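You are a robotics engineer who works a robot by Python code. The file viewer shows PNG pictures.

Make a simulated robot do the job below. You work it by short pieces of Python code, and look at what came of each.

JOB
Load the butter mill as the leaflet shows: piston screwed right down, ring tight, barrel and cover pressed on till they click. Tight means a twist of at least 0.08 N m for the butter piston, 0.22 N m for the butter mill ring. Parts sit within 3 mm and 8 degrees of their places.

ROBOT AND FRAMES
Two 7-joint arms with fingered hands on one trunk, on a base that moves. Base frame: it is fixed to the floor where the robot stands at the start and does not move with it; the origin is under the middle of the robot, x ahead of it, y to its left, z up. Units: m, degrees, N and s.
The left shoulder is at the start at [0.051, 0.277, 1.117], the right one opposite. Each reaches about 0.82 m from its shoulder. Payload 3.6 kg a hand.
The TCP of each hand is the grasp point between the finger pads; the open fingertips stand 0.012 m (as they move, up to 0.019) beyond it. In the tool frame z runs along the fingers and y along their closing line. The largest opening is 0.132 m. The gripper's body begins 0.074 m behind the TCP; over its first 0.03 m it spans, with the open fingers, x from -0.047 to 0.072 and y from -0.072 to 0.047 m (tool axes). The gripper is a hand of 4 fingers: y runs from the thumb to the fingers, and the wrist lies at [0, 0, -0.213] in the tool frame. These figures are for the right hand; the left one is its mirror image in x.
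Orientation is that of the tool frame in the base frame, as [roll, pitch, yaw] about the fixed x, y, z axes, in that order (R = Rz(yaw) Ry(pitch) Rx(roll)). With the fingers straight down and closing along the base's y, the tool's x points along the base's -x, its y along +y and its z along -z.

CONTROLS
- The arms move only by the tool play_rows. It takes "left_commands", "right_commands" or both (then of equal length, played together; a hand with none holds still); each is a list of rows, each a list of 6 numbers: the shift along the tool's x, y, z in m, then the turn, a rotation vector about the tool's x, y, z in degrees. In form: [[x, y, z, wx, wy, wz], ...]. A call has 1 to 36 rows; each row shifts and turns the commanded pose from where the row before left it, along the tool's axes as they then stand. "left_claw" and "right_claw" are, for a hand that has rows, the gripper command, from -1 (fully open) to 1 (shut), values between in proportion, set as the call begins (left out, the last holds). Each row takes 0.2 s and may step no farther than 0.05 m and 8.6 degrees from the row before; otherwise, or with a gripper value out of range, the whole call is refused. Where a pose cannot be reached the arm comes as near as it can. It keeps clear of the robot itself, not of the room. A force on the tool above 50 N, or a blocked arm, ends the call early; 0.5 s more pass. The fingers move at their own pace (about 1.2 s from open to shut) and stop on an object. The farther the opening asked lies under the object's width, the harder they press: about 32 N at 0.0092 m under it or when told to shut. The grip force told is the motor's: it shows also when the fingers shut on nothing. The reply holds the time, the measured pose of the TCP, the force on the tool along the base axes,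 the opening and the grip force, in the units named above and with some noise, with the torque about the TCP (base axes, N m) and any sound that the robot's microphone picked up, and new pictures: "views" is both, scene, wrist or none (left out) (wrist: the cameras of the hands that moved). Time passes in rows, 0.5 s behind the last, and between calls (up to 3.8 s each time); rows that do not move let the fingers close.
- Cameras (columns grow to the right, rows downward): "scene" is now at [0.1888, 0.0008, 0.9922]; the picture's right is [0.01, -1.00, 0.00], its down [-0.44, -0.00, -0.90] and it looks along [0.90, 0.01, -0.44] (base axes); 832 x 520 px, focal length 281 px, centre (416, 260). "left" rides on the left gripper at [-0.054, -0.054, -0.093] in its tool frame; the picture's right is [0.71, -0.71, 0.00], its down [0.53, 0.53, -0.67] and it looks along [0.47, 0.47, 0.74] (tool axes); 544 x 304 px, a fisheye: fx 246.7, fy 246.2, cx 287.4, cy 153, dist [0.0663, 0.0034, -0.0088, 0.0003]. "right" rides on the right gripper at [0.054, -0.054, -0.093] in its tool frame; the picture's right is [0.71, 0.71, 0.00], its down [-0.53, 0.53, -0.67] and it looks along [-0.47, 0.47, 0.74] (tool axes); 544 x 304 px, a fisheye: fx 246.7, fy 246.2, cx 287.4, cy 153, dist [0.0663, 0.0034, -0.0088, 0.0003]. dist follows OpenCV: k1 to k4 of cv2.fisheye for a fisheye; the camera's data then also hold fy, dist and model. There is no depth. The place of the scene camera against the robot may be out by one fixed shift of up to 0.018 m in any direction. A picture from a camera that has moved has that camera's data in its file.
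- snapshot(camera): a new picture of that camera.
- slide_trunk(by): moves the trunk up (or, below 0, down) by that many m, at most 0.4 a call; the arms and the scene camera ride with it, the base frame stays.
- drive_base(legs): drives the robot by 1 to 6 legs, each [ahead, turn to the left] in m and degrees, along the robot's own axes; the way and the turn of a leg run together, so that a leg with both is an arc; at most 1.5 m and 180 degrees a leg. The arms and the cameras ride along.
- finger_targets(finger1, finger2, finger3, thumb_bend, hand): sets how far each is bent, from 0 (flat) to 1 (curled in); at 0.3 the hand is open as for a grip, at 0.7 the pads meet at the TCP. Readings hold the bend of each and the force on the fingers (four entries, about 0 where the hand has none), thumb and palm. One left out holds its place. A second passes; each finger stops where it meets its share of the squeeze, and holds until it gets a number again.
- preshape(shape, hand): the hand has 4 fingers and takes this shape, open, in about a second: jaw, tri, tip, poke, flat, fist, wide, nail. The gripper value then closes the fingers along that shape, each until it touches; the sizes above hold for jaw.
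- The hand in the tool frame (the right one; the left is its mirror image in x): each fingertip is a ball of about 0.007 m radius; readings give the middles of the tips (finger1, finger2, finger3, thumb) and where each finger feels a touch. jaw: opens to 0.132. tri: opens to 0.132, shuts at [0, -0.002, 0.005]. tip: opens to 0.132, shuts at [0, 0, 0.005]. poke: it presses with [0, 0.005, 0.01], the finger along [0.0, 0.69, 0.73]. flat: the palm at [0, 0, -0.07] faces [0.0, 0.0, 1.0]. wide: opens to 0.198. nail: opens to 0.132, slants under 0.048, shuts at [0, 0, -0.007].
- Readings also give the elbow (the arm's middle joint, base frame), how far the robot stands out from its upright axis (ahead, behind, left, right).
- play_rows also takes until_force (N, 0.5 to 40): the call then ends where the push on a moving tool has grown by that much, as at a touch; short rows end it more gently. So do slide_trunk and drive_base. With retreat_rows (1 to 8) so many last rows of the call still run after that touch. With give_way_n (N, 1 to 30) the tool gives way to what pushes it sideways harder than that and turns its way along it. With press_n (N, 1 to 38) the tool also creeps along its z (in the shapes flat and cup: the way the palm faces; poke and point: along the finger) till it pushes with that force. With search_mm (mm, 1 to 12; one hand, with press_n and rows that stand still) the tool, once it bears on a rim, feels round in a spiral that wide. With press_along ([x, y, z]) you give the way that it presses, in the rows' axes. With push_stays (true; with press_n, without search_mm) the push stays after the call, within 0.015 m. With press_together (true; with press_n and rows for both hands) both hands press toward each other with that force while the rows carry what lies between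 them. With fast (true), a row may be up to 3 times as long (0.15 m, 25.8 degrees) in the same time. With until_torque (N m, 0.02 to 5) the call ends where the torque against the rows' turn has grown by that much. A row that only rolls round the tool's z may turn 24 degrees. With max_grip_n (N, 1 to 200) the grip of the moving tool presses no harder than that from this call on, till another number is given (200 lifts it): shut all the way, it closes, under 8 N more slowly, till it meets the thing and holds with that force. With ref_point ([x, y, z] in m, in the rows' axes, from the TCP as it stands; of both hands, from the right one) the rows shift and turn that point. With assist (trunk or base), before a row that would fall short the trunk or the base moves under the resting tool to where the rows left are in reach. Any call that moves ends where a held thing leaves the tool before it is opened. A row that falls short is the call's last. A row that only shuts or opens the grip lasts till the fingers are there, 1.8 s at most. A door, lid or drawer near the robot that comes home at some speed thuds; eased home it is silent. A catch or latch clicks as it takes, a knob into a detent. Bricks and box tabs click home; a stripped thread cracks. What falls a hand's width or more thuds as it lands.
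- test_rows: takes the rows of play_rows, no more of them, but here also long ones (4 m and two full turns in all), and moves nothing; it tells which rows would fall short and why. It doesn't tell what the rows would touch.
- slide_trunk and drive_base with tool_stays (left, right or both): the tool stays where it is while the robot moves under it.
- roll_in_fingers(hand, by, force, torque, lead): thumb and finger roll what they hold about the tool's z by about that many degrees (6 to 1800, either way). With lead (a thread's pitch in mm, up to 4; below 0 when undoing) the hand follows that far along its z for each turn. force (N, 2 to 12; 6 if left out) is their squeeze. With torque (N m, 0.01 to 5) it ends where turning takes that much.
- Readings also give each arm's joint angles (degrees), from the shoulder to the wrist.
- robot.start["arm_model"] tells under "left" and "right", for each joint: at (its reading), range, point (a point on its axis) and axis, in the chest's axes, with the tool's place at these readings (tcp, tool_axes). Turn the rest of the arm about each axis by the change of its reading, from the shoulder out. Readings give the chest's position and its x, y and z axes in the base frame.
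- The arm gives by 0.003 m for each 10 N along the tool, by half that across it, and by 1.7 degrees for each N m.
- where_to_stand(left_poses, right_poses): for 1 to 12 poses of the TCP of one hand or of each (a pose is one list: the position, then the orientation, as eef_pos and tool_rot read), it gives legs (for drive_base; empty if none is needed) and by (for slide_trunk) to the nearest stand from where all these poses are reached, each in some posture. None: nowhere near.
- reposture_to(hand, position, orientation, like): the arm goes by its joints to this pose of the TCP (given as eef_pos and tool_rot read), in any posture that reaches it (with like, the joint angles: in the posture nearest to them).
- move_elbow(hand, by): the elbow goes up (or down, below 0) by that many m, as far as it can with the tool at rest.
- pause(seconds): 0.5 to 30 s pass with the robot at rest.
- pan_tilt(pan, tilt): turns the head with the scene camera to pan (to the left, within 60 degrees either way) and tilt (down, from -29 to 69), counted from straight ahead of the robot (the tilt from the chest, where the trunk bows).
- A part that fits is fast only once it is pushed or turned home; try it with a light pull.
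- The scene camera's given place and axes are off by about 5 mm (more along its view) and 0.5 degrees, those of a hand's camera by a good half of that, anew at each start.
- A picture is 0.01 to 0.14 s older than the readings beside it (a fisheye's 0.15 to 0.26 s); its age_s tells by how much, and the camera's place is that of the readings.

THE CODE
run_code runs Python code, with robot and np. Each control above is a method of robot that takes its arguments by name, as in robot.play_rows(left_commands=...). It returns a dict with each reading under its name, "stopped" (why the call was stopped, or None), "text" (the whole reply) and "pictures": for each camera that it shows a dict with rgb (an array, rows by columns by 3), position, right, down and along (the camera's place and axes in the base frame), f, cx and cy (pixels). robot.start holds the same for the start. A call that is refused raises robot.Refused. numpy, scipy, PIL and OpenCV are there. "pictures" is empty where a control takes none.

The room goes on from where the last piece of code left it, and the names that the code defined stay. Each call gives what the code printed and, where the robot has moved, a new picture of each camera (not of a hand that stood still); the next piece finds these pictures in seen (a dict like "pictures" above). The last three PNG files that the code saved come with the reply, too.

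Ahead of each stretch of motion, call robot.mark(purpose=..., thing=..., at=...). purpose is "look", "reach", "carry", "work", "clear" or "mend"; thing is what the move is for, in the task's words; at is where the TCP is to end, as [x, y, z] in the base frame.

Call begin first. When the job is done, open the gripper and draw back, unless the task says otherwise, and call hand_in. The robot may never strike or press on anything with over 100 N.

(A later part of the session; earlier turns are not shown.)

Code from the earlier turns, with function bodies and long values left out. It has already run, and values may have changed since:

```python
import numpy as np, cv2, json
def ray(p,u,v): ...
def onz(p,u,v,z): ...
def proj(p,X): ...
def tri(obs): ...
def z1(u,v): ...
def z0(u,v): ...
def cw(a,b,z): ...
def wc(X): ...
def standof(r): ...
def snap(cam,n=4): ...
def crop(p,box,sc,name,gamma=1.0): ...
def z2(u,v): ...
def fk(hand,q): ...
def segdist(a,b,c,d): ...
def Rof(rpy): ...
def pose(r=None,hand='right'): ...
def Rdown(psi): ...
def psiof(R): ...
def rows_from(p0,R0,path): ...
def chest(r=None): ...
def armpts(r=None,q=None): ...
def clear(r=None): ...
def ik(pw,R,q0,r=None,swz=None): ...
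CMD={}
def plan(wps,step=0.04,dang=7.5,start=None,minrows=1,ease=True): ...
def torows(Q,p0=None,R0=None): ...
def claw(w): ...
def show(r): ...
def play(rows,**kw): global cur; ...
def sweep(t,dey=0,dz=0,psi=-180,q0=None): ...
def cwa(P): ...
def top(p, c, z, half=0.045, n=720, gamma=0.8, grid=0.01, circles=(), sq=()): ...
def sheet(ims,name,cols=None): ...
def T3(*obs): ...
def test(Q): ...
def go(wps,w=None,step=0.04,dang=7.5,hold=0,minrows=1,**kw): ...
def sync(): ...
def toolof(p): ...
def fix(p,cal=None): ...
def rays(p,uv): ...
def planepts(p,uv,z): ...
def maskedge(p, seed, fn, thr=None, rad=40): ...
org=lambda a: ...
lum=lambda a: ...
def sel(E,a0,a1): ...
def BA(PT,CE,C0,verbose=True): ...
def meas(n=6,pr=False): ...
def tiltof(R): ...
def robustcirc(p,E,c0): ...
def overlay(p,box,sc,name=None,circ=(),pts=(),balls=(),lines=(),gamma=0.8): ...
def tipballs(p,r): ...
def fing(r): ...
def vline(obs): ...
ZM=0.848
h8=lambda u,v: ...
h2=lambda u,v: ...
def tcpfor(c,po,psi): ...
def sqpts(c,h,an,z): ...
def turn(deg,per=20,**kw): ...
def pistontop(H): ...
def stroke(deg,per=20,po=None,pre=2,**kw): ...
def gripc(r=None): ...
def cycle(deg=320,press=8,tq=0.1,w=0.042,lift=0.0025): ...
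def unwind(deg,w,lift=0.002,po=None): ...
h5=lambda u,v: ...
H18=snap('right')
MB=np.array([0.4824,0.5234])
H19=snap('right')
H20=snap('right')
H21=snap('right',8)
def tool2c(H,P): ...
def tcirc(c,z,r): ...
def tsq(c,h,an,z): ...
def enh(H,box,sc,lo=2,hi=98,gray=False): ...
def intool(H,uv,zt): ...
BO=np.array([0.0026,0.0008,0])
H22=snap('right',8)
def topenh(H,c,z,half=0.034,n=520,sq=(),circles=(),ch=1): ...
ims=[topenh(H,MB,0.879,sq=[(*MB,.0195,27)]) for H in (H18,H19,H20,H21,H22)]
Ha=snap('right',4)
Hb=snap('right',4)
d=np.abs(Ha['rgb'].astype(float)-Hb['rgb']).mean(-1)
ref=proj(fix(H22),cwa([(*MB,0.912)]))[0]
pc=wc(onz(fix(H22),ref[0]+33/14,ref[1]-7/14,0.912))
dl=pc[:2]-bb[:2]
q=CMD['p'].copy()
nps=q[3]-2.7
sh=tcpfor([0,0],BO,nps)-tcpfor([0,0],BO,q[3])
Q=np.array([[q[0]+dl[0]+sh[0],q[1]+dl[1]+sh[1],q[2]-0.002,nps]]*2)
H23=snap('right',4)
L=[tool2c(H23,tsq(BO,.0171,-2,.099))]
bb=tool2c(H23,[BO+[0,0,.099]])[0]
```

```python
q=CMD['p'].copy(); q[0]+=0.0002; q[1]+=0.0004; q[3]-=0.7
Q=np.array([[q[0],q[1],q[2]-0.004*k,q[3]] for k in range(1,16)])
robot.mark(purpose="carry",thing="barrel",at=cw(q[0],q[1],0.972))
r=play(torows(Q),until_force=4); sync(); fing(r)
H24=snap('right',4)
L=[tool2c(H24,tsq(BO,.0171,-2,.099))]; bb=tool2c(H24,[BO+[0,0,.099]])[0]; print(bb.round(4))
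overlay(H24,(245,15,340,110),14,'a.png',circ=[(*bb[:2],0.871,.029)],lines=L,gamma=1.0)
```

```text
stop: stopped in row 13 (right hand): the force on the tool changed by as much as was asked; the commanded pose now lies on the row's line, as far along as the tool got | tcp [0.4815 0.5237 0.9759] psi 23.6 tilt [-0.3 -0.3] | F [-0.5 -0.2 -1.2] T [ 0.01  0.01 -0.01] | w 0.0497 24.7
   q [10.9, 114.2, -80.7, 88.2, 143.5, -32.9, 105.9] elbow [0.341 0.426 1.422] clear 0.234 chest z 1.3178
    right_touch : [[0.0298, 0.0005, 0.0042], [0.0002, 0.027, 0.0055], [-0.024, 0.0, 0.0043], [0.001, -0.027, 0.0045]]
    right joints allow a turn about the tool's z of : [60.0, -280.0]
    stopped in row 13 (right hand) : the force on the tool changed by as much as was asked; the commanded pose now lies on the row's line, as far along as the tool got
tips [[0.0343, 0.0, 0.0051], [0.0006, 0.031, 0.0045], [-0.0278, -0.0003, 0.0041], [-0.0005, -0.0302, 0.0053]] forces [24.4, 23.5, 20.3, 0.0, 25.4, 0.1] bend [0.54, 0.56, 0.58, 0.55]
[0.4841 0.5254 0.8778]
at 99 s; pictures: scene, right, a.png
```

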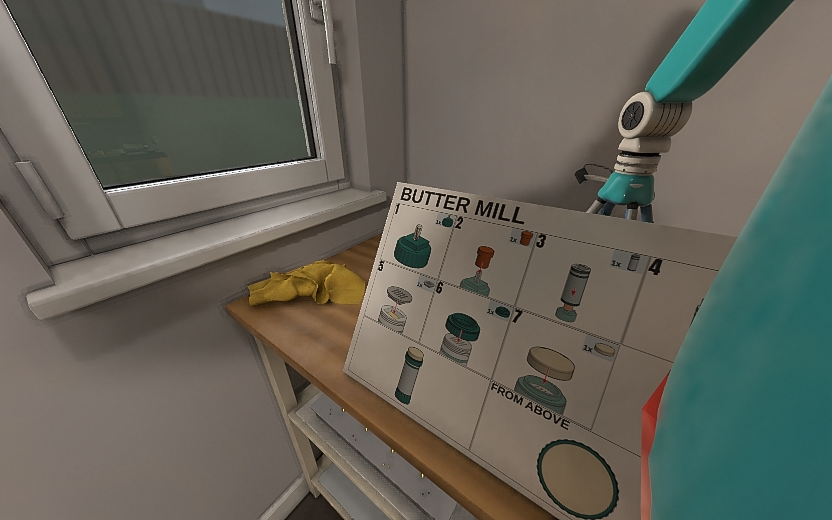

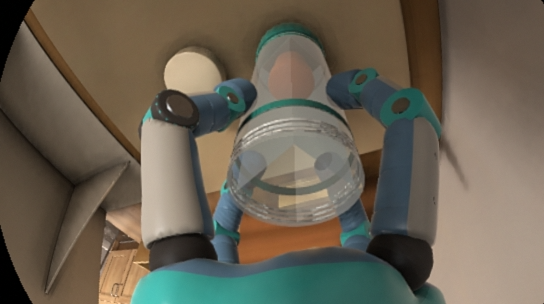

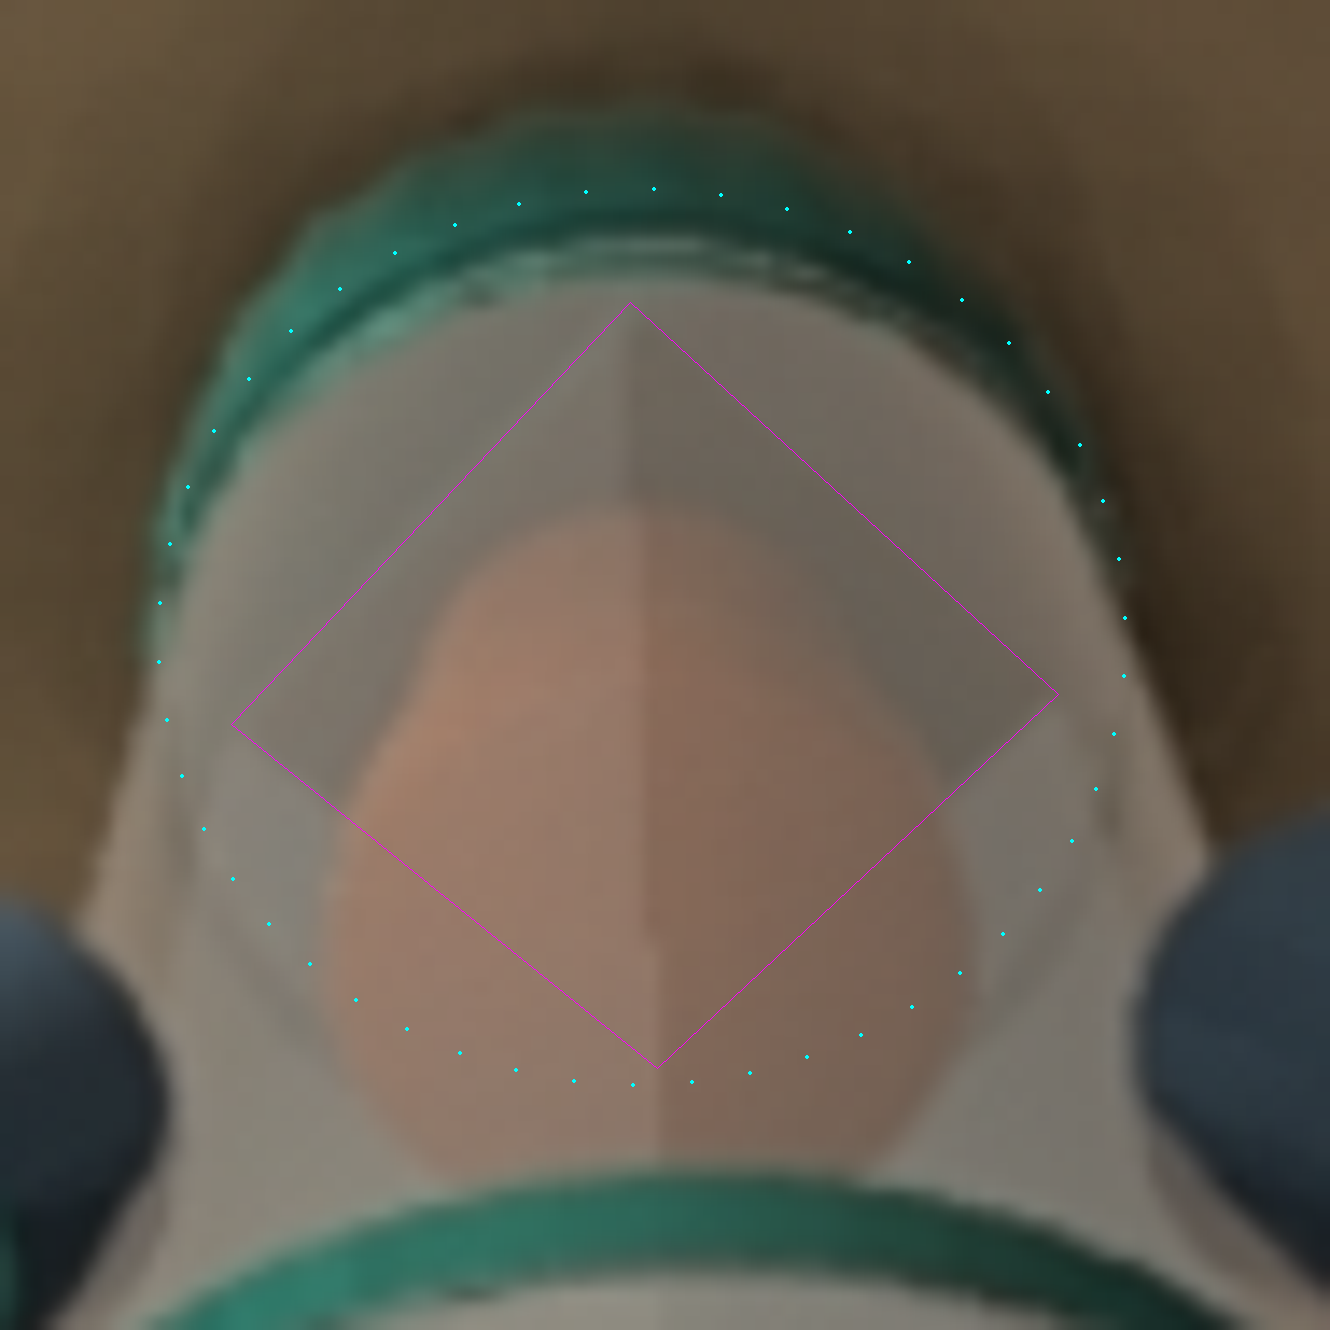

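```python
robot.mark(purpose="work",thing="barrel",at=cw(0.4815,0.5237,0.969))
r=play([[0]*6]*7,press_n=20); sync(); fing(r)
print(r['text'][-400:])
H25=snap('right',4)
L=[tool2c(H25,tsq(BO,.0171,-2,.099))]; bb=tool2c(H25,[BO+[0,0,.099]])[0]; print(bb.round(4))
sheet([enh(H,(245,15,340,110),8) for H in (H24,H25)],'a.png')
```

```text
stop: None | tcp [0.4831 0.5255 0.9709] psi 23.7 tilt [-0.1 -0. ] | F [-0.8 -0.5 13.4] T [-0.03  0.09 -0.04] | w 0.0498 24.9
   q [10.7, 113.0, -80.7, 87.3, 143.3, -32.5, 106.0] elbow [0.337 0.427 1.417] clear 0.233 chest z 1.3167
    left_mean force : [0.03, 0.08, -0.03]
    right_mean force : [-1.12, 0.54, 13.39]
    right_touch : [[0.0302, -0.0007, 0.0037], [0.0, 0.0271, 0.0055], [-0.0235, 0.0001, 0.0039], [0.0008, -0.0269, 0.0045]]
    right joints allow a turn about the tool's z of : [60.0, -280.0]
    heard : snap
tips [[0.0343, -0.0001, 0.0043], [0.0006, 0.031, 0.0045], [-0.0278, -0.0003, 0.0041], [-0.0005, -0.0302, 0.0053]] forces [25.0, 25.2, 21.5, 0.1, 27.1, 0.1] bend [0.54, 0.56, 0.58, 0.55]
_elbow: [1.0252, 0.0499, 1.4167]
right joints allow a turn about the tool's z of: [60.0, -280.0]
trunk travel left (down, up): [-0.594, 0.081]
robot x, y, heading: [0.6138, 0.4592, 42.0]
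stands out: [0.514, 0.26, 0.534, 0.787]
chest position: [0.6163, 0.4624, 1.3167]
chest axes: [[0.7422, 0.6702, -0.0019], [-0.6702, 0.7422, -0.0013], [0.0005, 0.0023, 1.0]]
head pan, tilt: [-54.9, 27.9]
heard: snap
[0.4842 0.5242 0.8719]
at 101 s; pictures: scene, right, a.png
```

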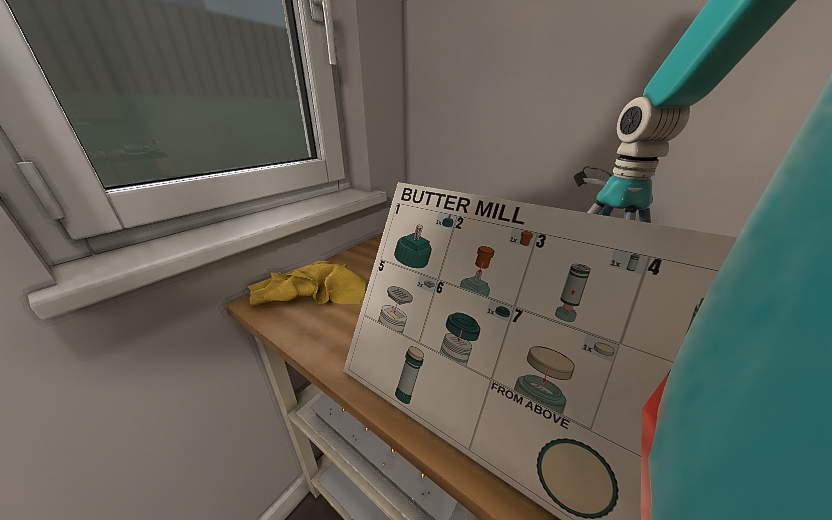

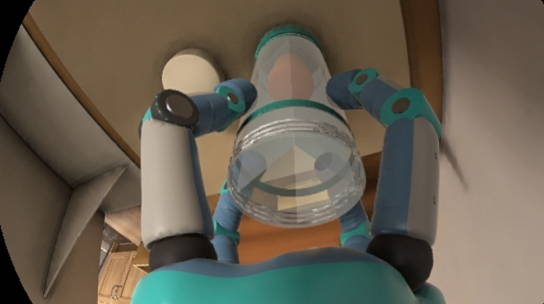

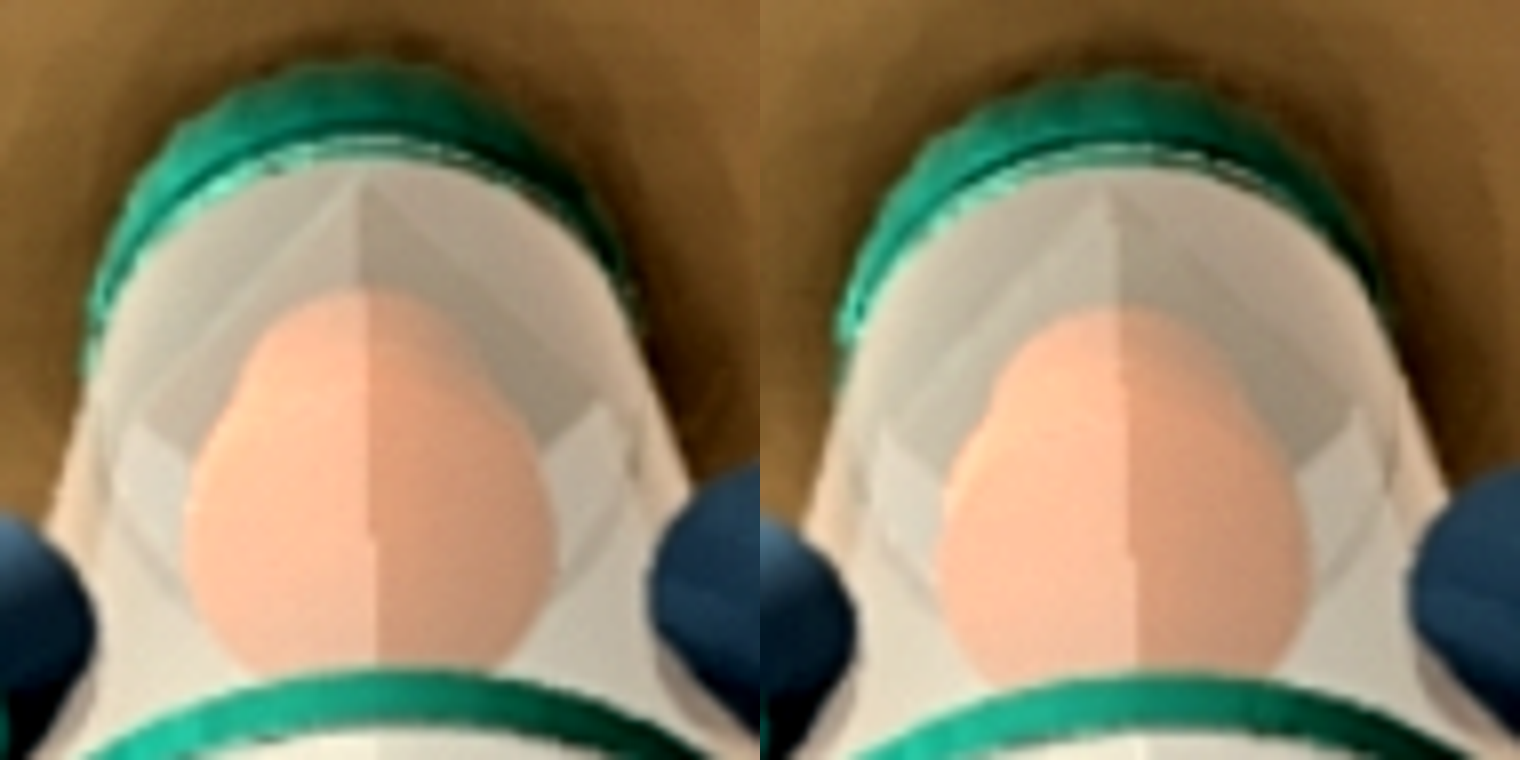

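```python
robot.mark(purpose="work",thing="barrel",at=cw(0.483,0.525,0.977))
r=play([[0,0,-0.005,0,0,0],[0,0,-0.005,0,0,0]]+[[0]*6]*4); sync()
H26=snap('right',4)
sheet([enh(H,(245,15,340,110),8) for H in (H25,H26)],'a.png')
```

```text
stop: None | tcp [0.4826 0.5244 0.974 ] psi 23.6 tilt [-0.1 -0.2] | F [-0.4  0.1 -2. ] T [-0.05  0.03  0.  ] | w 0.0498 24.9
   q [10.7, 113.8, -80.8, 88.0, 143.8, -32.7, 105.6] elbow [0.34  0.426 1.417] clear 0.233 chest z 1.3172
    left_mean force : [0.02, 0.08, -0.07]
    right_mean force : [0.28, -0.03, -2.28]
    right_touch : [[0.0312, -0.0003, 0.0043], [0.0, 0.0271, 0.0057], [-0.024, 0.0001, 0.0047], [0.0013, -0.0264, 0.0054]]
    right joints allow a turn about the tool's z of : [60.0, -280.0]
at 102 s; pictures: scene, a.png
```

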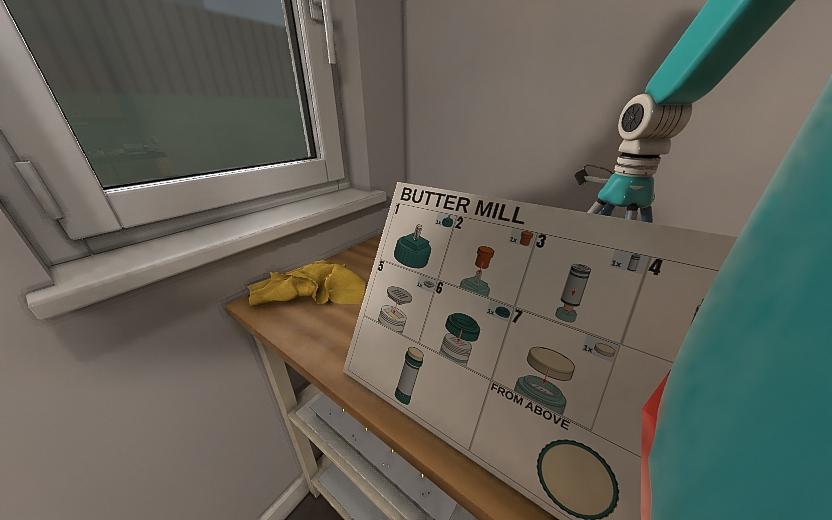

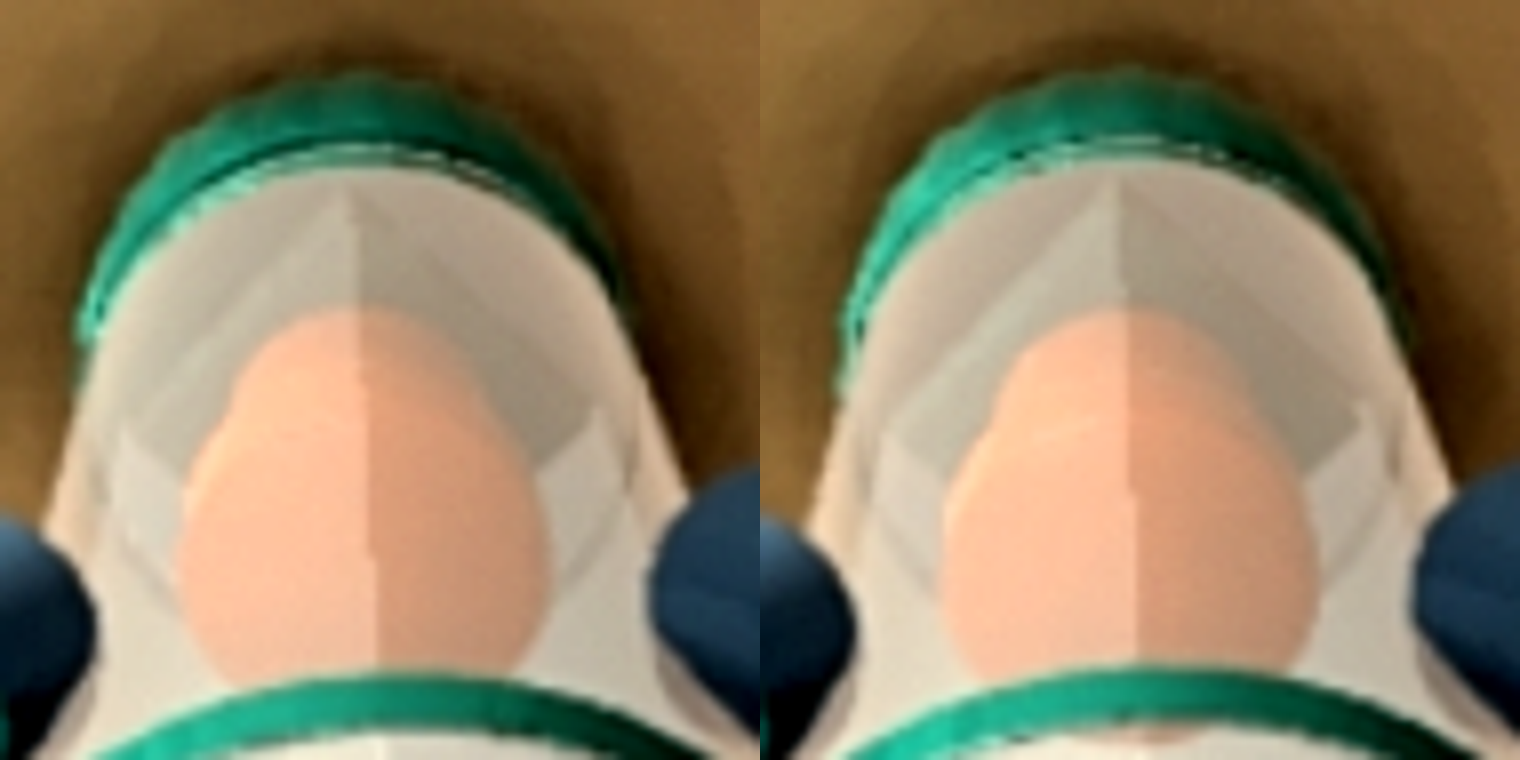

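```python
robot.mark(purpose="work",thing="barrel",at=cw(0.483,0.525,0.971))
r=play([[0,0,0.0015,0,0,0]]*5,until_force=2.5); sync()
robot.mark(purpose="clear",thing="barrel",at=cw(0.483,0.525,1.03))
r=play([[0]*6]*2,right_claw=claw(0.082)); sync()
H27=snap('right')
BT=np.array([0.293,0.794])
q=CMD['p'].copy()
r=go([(q[0],q[1],1.032,q[3])],step=0.025)
H28=snap('right',6)
robot.mark(purpose="reach",thing="butter",at=cw(*BT,0.98))
r=go([(0.44,0.60,1.04,-328),(0.34,0.75,1.02,-315),(BT[0]+0.002,BT[1],0.975,-311)],w=0.06,hold=1)
H29=snap('right',4); print(meas(1)[0].round(4))
overlay(H29,(230,10,350,150),9,'a.png',lines=[sqpts(BT,.016,49,.9255),sqpts(BT,.016,49,ZM)],gamma=0.8)
MB=np.array([0.4845,0.5248])
overlay(H28,(220,0,370,170),8,'b.png',circ=[(*MB,1.001,.0275),(*MB,0.872,.0275)],lines=[sqpts(MB,.0171,25.5,1.001)],gamma=1)
```

```text
stop: stopped in row 4 (right hand): the force on the tool changed by as much as was asked; the commanded pose now lies on the row's line, as far along as the tool got | tcp [0.4824 0.5244 0.9704] psi 23.6 tilt [-0.1 -0.2] | F [-0.2  0.2 -0.6] T [ 0.01  0.01 -0.01] | w 0.0498 24.8
   q [10.5, 113.3, -80.7, 87.7, 143.6, -32.4, 105.8] elbow [0.339 0.429 1.416] clear 0.232 chest z 1.3172
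    right_touch : [[0.0312, 0.0, 0.0037], [0.0002, 0.0272, 0.0051], [-0.0237, -0.0005, 0.0031], [0.0015, -0.0266, 0.0048]]
    right joints allow a turn about the tool's z of : [60.0, -280.0]
    stopped in row 4 (right hand) : the force on the tool changed by as much as was asked; the commanded pose now lies on the row's line, as far along as the tool got
stop: None | tcp [0.482  0.5244 0.9701] psi 23.6 tilt [-0.1 -0.2] | F [ 0.9 -0.2 -0.3] T [ 0.01  0.01 -0.01] | w 0.0808 0.0
   q [10.5, 113.3, -80.7, 87.9, 143.4, -32.3, 106.0] elbow [0.338 0.429 1.415] clear 0.232 chest z 1.3172
    left_mean force : [-0.03, -0.12, -0.02]
    right_mean force : [0.27, 0.03, 0.49]
    right joints allow a turn about the tool's z of : [60.0, -280.0]
stop: None | tcp [0.4827 0.5239 1.0325] psi 23.7 tilt [-0.1 -0.1] | F [ 0.1 -0.2 -0.9] T [0.03 0.01 0.01] | w 0.0808 0.0
   q [11.8, 122.2, -79.7, 91.7, 146.1, -37.7, 104.3] elbow [0.32  0.417 1.462] clear 0.24 chest z 1.3172
    right joints allow a turn about the tool's z of : [80.0, -290.0]
stop: None | tcp [0.2958 0.7947 0.9747] psi 48.5 tilt [-0.3 -0.3] | F [-0.5  0.5 -0.6] T [ 0.    0.01 -0.01] | w 0.0598 0.1
   q [30.8, 81.7, -48.3, 89.4, 85.3, -71.2, 145.4] elbow [0.336 0.526 1.289] clear 0.127 chest z 1.3172
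    right joints allow a turn about the tool's z of : [20.0, -310.0]
[0.2961 0.7948 0.9732]
at 108 s; pictures: scene, right, a.png, b.png
```

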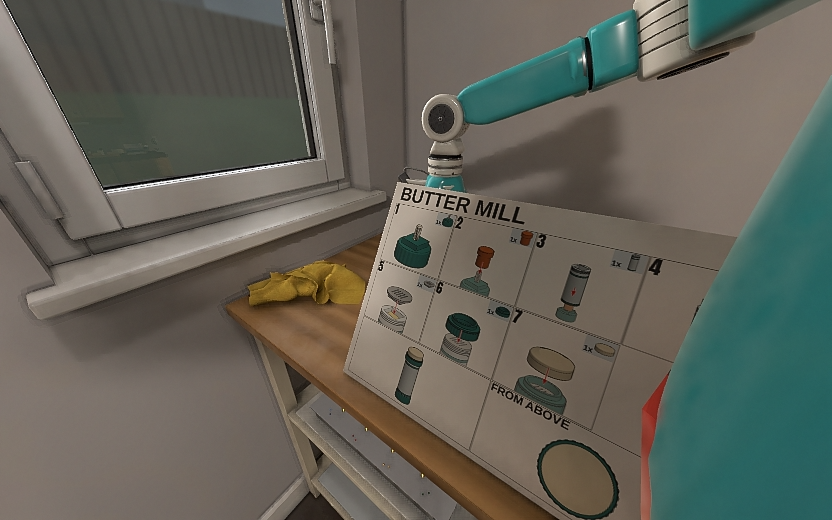

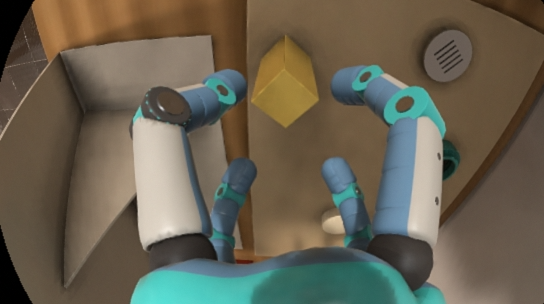

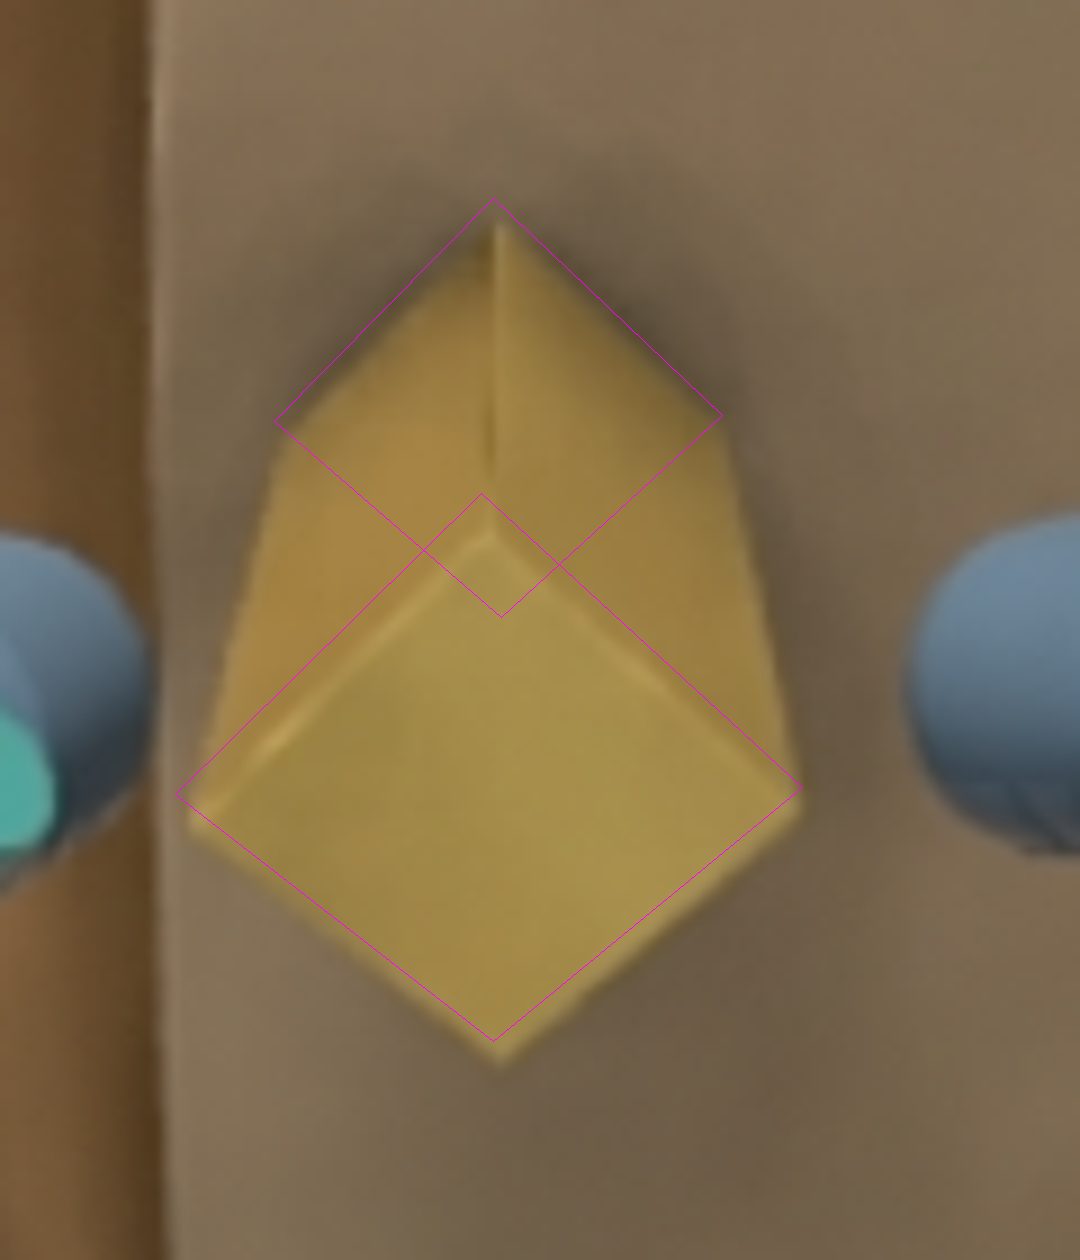

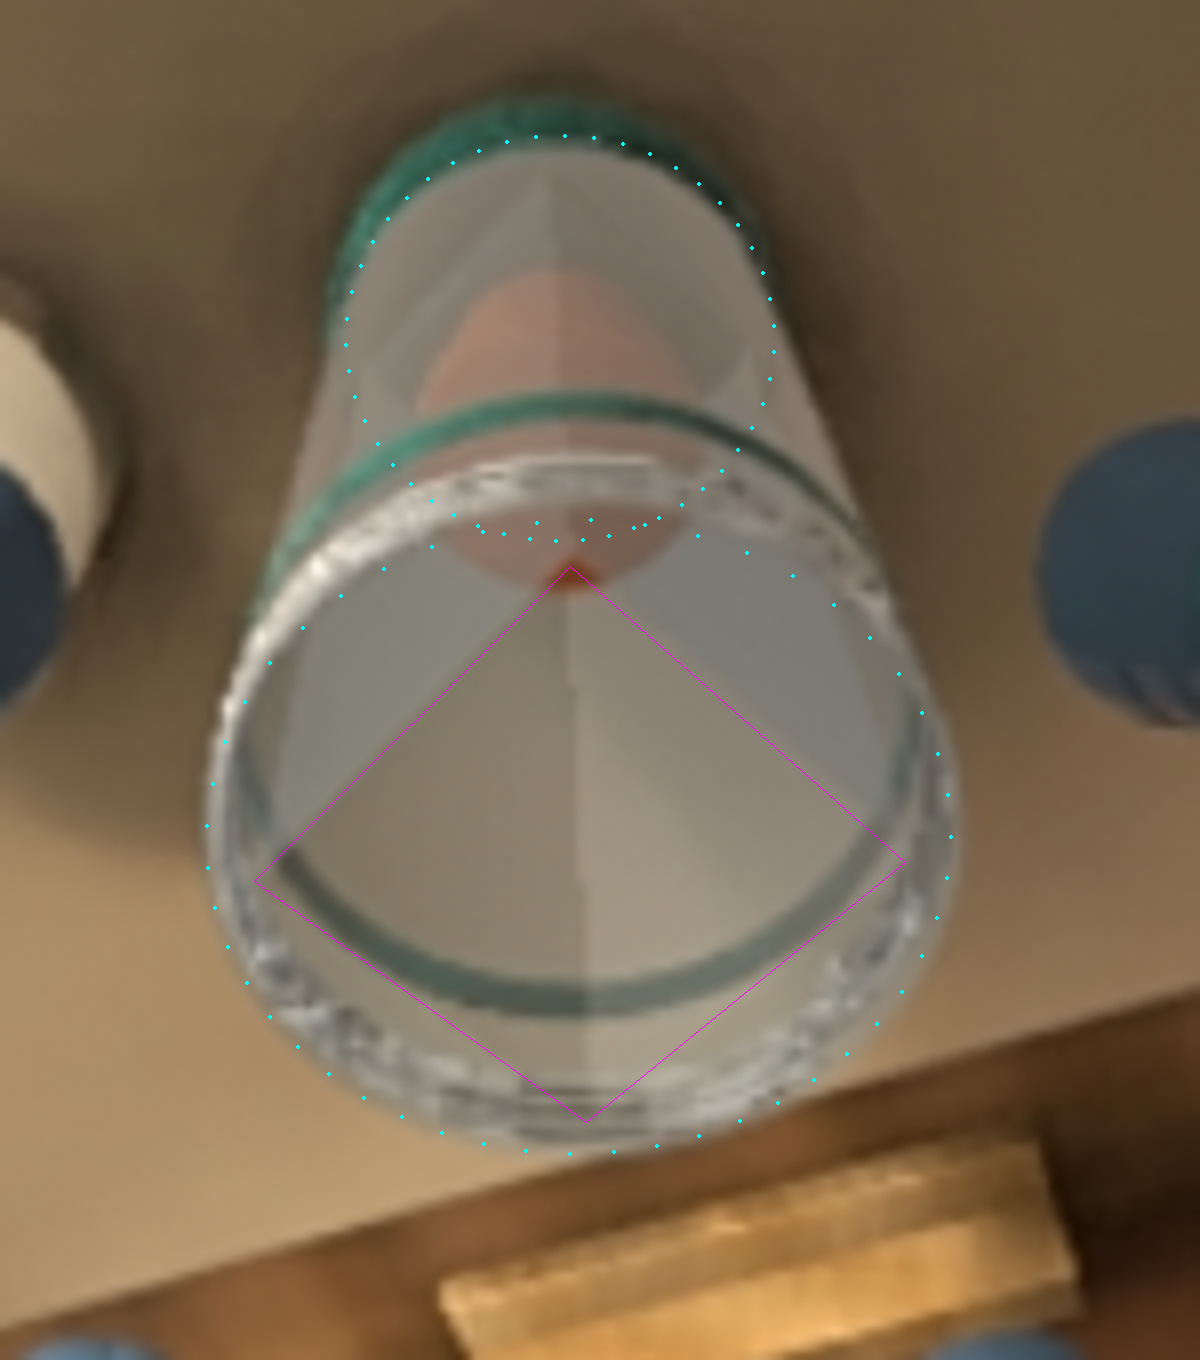

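```python
uv=[(230+u/9,10+v/9) for u,v in ((190,822),(500,1068),(803,806),(490,528))]
xy,_=planepts(fix(H29),uv,0.9255); c=xy.mean(0); print(c.round(4),[(np.hypot(*(xy[(k+1)%4]-xy[k])).round(4),round(np.degrees(np.arctan2(*(xy[(k+1)%4]-xy[k])[::-1]))%90,1)) for k in range(4)])
m=wc(toolof(H29)[0]); q=CMD['p'].copy()
tg=np.r_[tcpfor(c,np.array([0.001,0.001,0]),q[3]),0.9245]; d=tg-m; print(d.round(4))
robot.mark(purpose="reach",thing="butter",at=cw(*tg))
r=go([(q[0]+d[0],q[1]+d[1],0.95,q[3]+0.5),(q[0]+d[0],q[1]+d[1],q[2]+d[2],q[3]+0.5)],step=0.018,hold=1,w=0.052)
H30=snap('right',4); m=meas(1)[0]; print(m.round(4))
overlay(H30,(215,20,365,190),7.5,'a.png',lines=[sqpts(m[:2],.0157,49,.9255),sqpts(m[:2],.0157,49,ZM)],gamma=0.8)
```

```text
[0.2936 0.7918] [(np.float64(0.0318), np.float64(48.3)), (np.float64(0.0325), np.float64(50.6)), (np.float64(0.0311), np.float64(49.7)), (np.float64(0.0317), np.float64(49.3))]
[-0.0038 -0.0031 -0.0487]
stop: None | tcp [0.2936 0.7916 0.9244] psi 49.1 tilt [-0.3 -0.2] | F [-0.3  0.1  0.9] T [ 0.   -0.03  0.04] | w 0.0511 0.0
   q [29.6, 77.2, -52.2, 85.5, 82.4, -66.2, 144.7] elbow [0.329 0.53  1.261] clear 0.124 chest z 1.3179
    right joints allow a turn about the tool's z of : [30.0, -310.0]
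[0.294  0.7928 0.924 ]
at 110 s; pictures: scene, right, a.png
```

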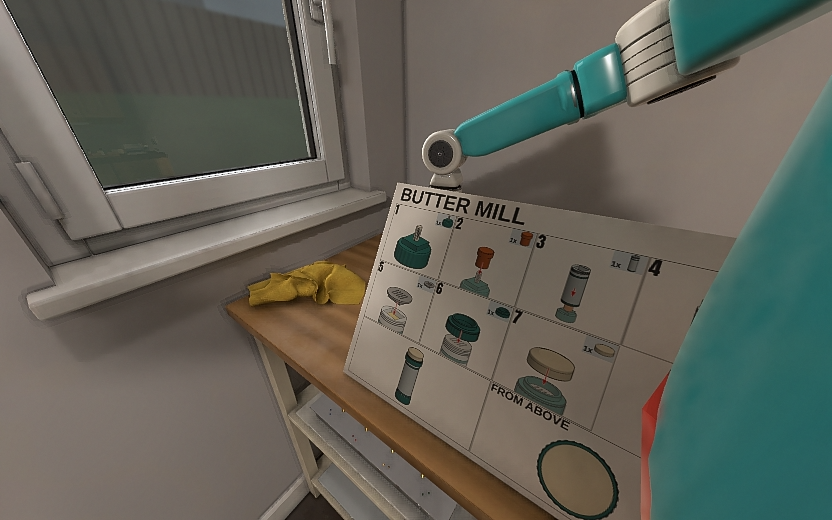

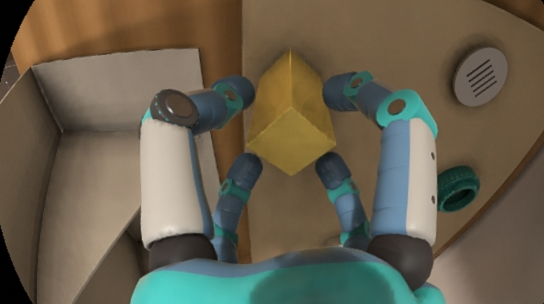

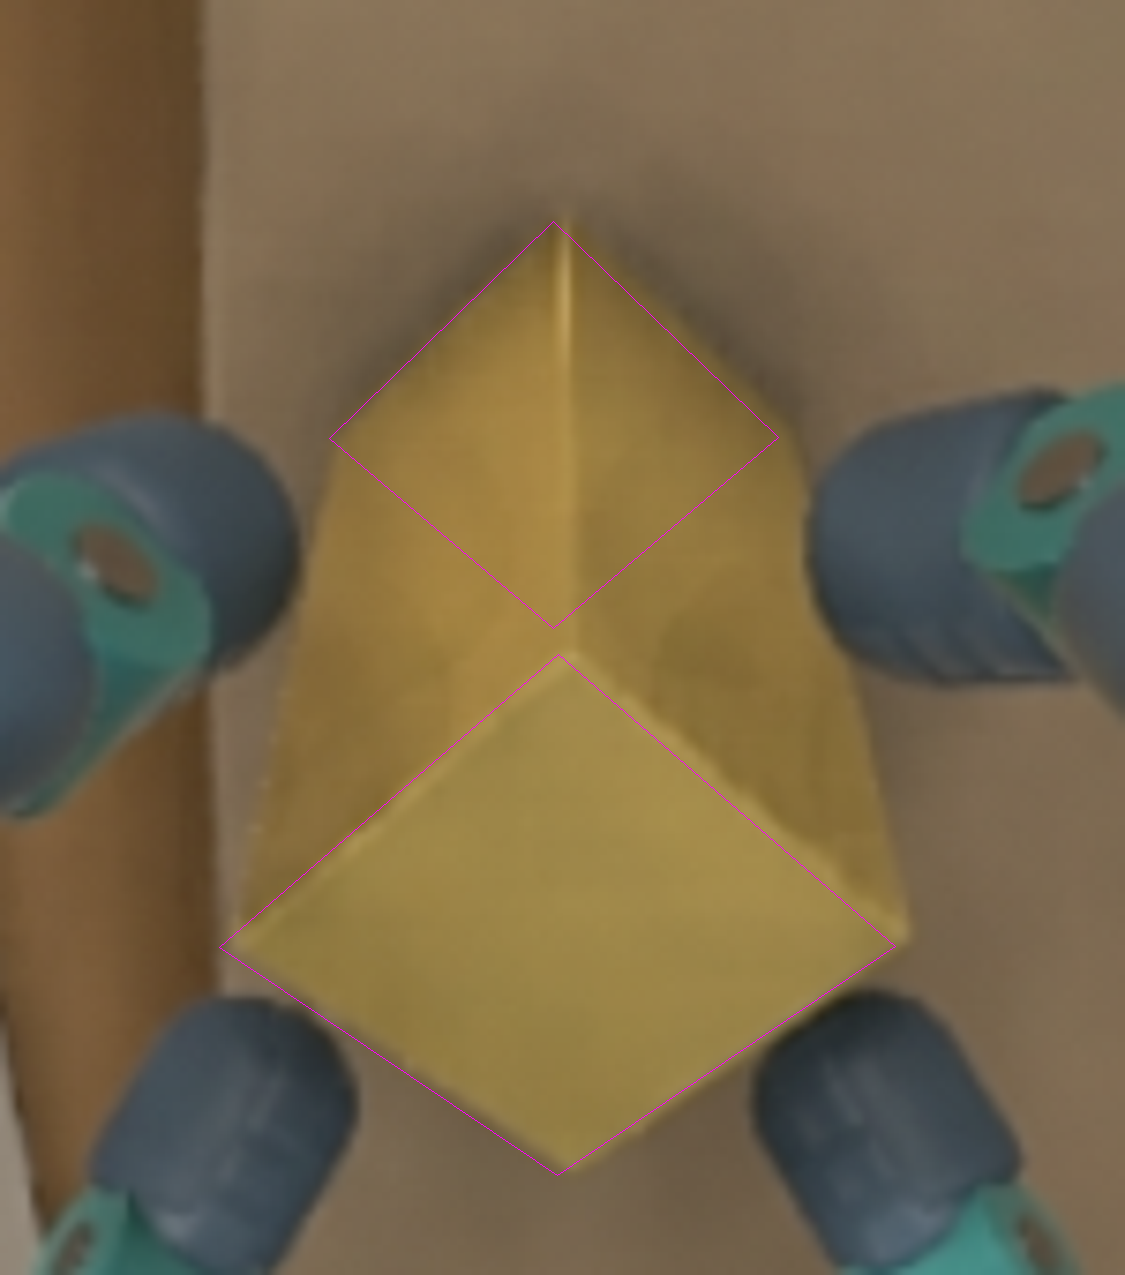

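```python
r=play([[0]*6]*6,right_claw=1.0,max_grip_n=5); fing(r); print(gripc())
H31=snap('right',4); m=meas(1)[0]; print(m.round(4))
overlay(H31,(215,20,365,190),7.5,'a.png',lines=[sqpts(m[:2],.0157,49,.9255),sqpts(m[:2],.0157,49,ZM)],gamma=0.8)
sheet([top(fix(H),(0.447,0.818),0.856,half=0.04,n=700,circles=[(0.447,0.818,.026)]) for H in (H29,H31)],'b.png')
```

```text
stop: None | tcp [0.2925 0.7914 0.9251] psi 49.1 tilt [-0.3 -0.2] | F [0.2 1.  0. ] T [-0.01  0.    0.01] | w 0.0277 4.8
   q [29.7, 77.2, -52.1, 85.6, 82.3, -66.2, 144.9] elbow [0.329 0.53  1.261] clear 0.123 chest z 1.3179
    left_mean force : [0.01, 0.01, 0.04]
    right_mean force : [0.17, 0.13, 0.19]
    right_touch : [[0.0174, -0.0008, 0.0056], [0.0, 0.0172, 0.0044], [-0.0148, -0.0001, 0.0048], [-0.0003, -0.0148, 0.0056]]
    right joints allow a turn about the tool's z of : [30.0, -310.0]
tips [[0.0224, -0.0002, 0.0052], [0.0002, 0.0204, 0.0055], [-0.019, -0.0002, 0.0052], [0.0002, -0.0199, 0.0049]] forces [5.0, 4.4, 5.2, 0.0, 4.3, 0.0] bend [0.61, 0.61, 0.62, 0.62]
[0.0017  0.00025 0.     ]
[0.2904 0.793  0.9251]
at 112 s; pictures: scene, right, a.png, b.png
```

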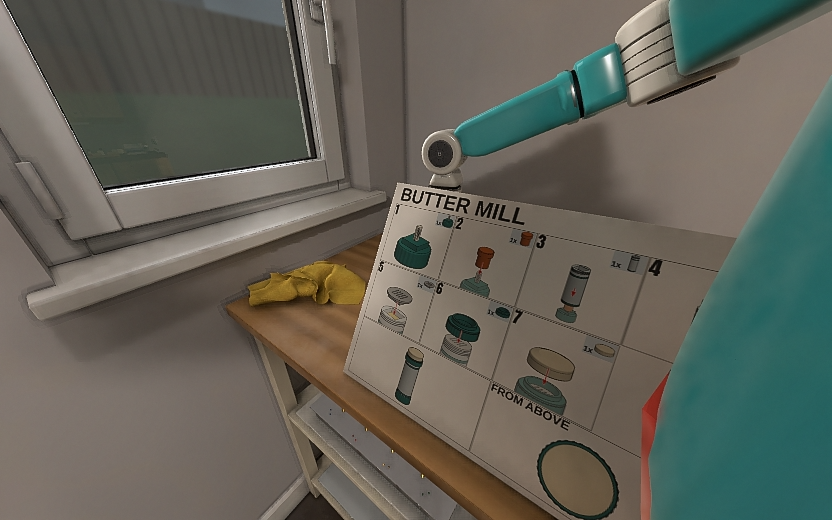

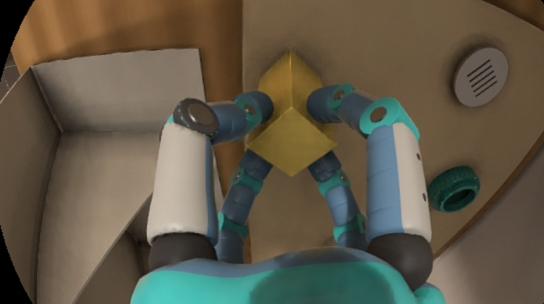

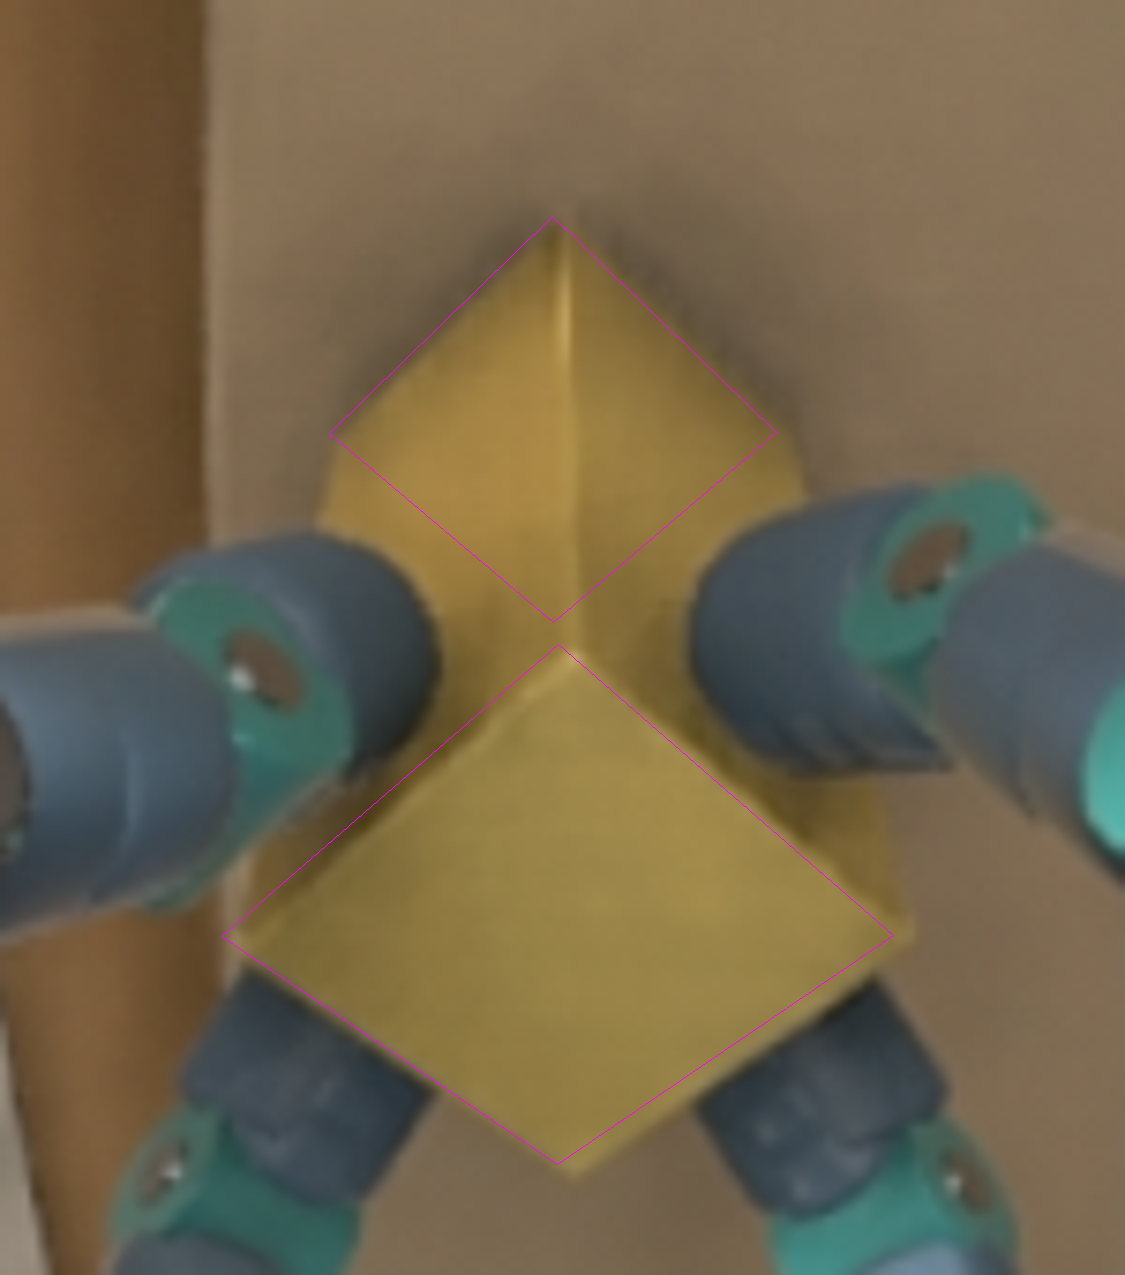

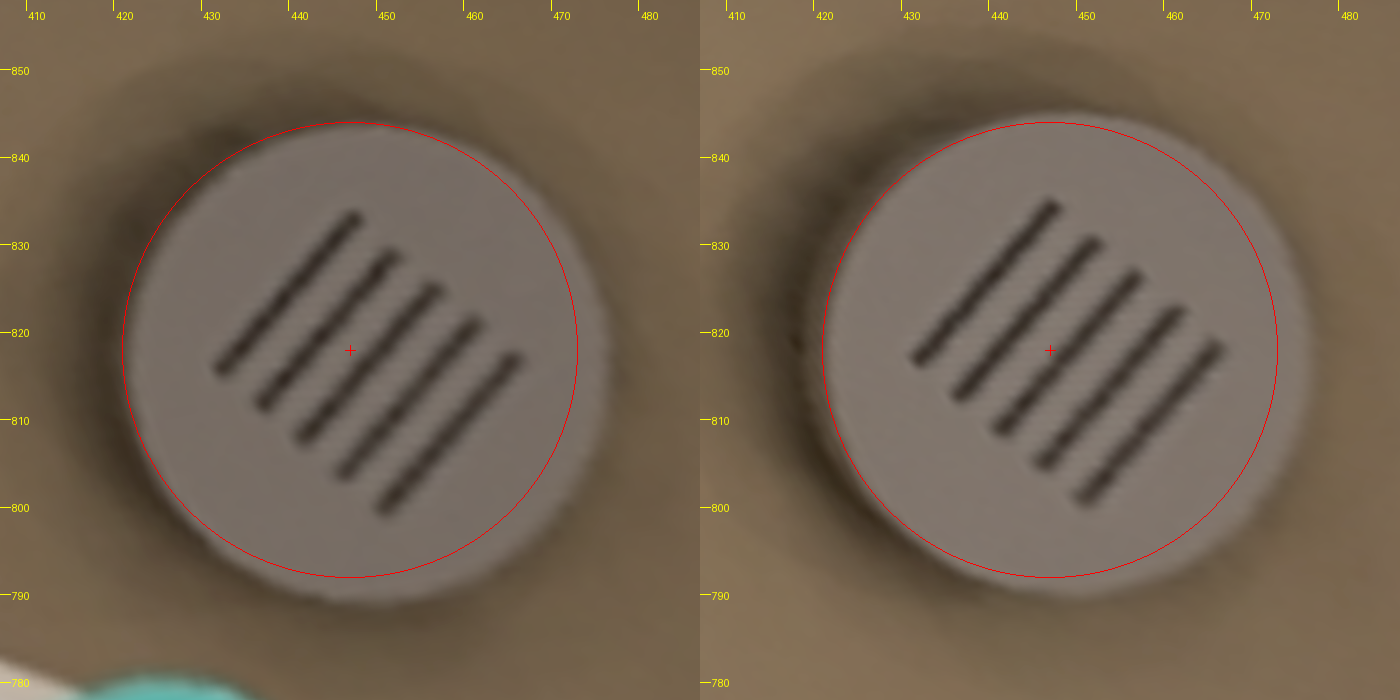

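```python
g=lambda L:[(215+u/7.5,20+v/7.5) for u,v in L]
X=intool(H31,g([(235,940),(575,1180),(917,935),(570,655)]),-0.001); print(X.mean(0).round(4),[np.hypot(*(X[(k+1)%4]-X[k])[:2]).round(4) for k in range(4)],np.degrees(np.arctan2(*(X[2]-X[0])[1::-1]))-45)
X=intool(H31,g([(338,438),(790,433),(565,215)]),0.077); print(((X[0]+X[1])/2).round(4),np.hypot(*(X[1]-X[0])[:2])/2**.5,np.degrees(np.arctan2(*(X[1]-X[0])[1::-1]))-45)
UO=np.array([0.0012,0.0008,0]); ps=-335
tg=np.r_[tcpfor(MB,UO,ps),1.089]
robot.mark(purpose="carry",thing="butter",at=cw(*tg))
off=np.array([0.0005,0.0005,0.001]); q=CMD['p']
r=go([(q[0]+0.002,q[1]-0.002,0.97,-312),(0.35,0.72,1.07,-320),(0.44,0.59,1.103,-331),tuple(tg+off)+(ps,)],step=0.035,hold=2); fing(r)
H32=snap('right',6); print(meas(1)[0].round(4),tg.round(4))
bb=tool2c(H32,[UO+[0,0,.077]])[0]; print(bb.round(4))
overlay(H32,(235,10,345,130),11,'a.png',circ=[(*bb[:2],1.001,.0275)],lines=[tool2c(H32,tsq(UO,.0157,-0.5,.077)),sqpts(bb[:2],.0171,25.5,1.001)],gamma=1.0)
enh(H32,(235,10,345,130),11).save('b.png')
```

```text
[ 0.0007  0.0009 -0.001 ] [np.float64(0.0325), np.float64(0.0325), np.float64(0.0314), np.float64(0.0306)] -0.08083653503062749
[0.0011 0.0009 0.077 ] 0.03176232506331198 -0.41057356956733315
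stop: None | tcp [0.4846 0.528  1.0902] psi 24.7 tilt [ 0.1 -0.4] | F [ 0.4 -0.2 -0.9] T [-0.01 -0.06 -0.02] | w 0.0274 4.7
   q [20.3, 129.0, -82.2, 93.0, 142.9, -45.5, 105.3] elbow [0.3   0.399 1.488] clear 0.244 chest z 1.3179
    left_mean force : [-0.15, 0.04, -0.05]
    right_mean force : [-0.16, -0.35, -0.76]
    right_touch : [[0.0166, 0.0, 0.0049], [0.0005, 0.0173, 0.0046], [-0.0149, 0.0003, 0.005], [0.001, -0.0151, 0.0048]]
    right joints allow a turn about the tool's z of : [80.0, -290.0]
tips [[0.0224, -0.0002, 0.0052], [0.0002, 0.0204, 0.0055], [-0.019, -0.0002, 0.0052], [0.0002, -0.0199, 0.0049]] forces [4.6, 4.3, 4.8, 0.0, 4.1, 0.0] bend [0.61, 0.61, 0.62, 0.62]
[0.4845 0.5265 1.0897] [0.4831 0.525  1.089 ]
[0.4861 0.5258 1.0127]
at 116 s; pictures: scene, right, a.png, b.png
```

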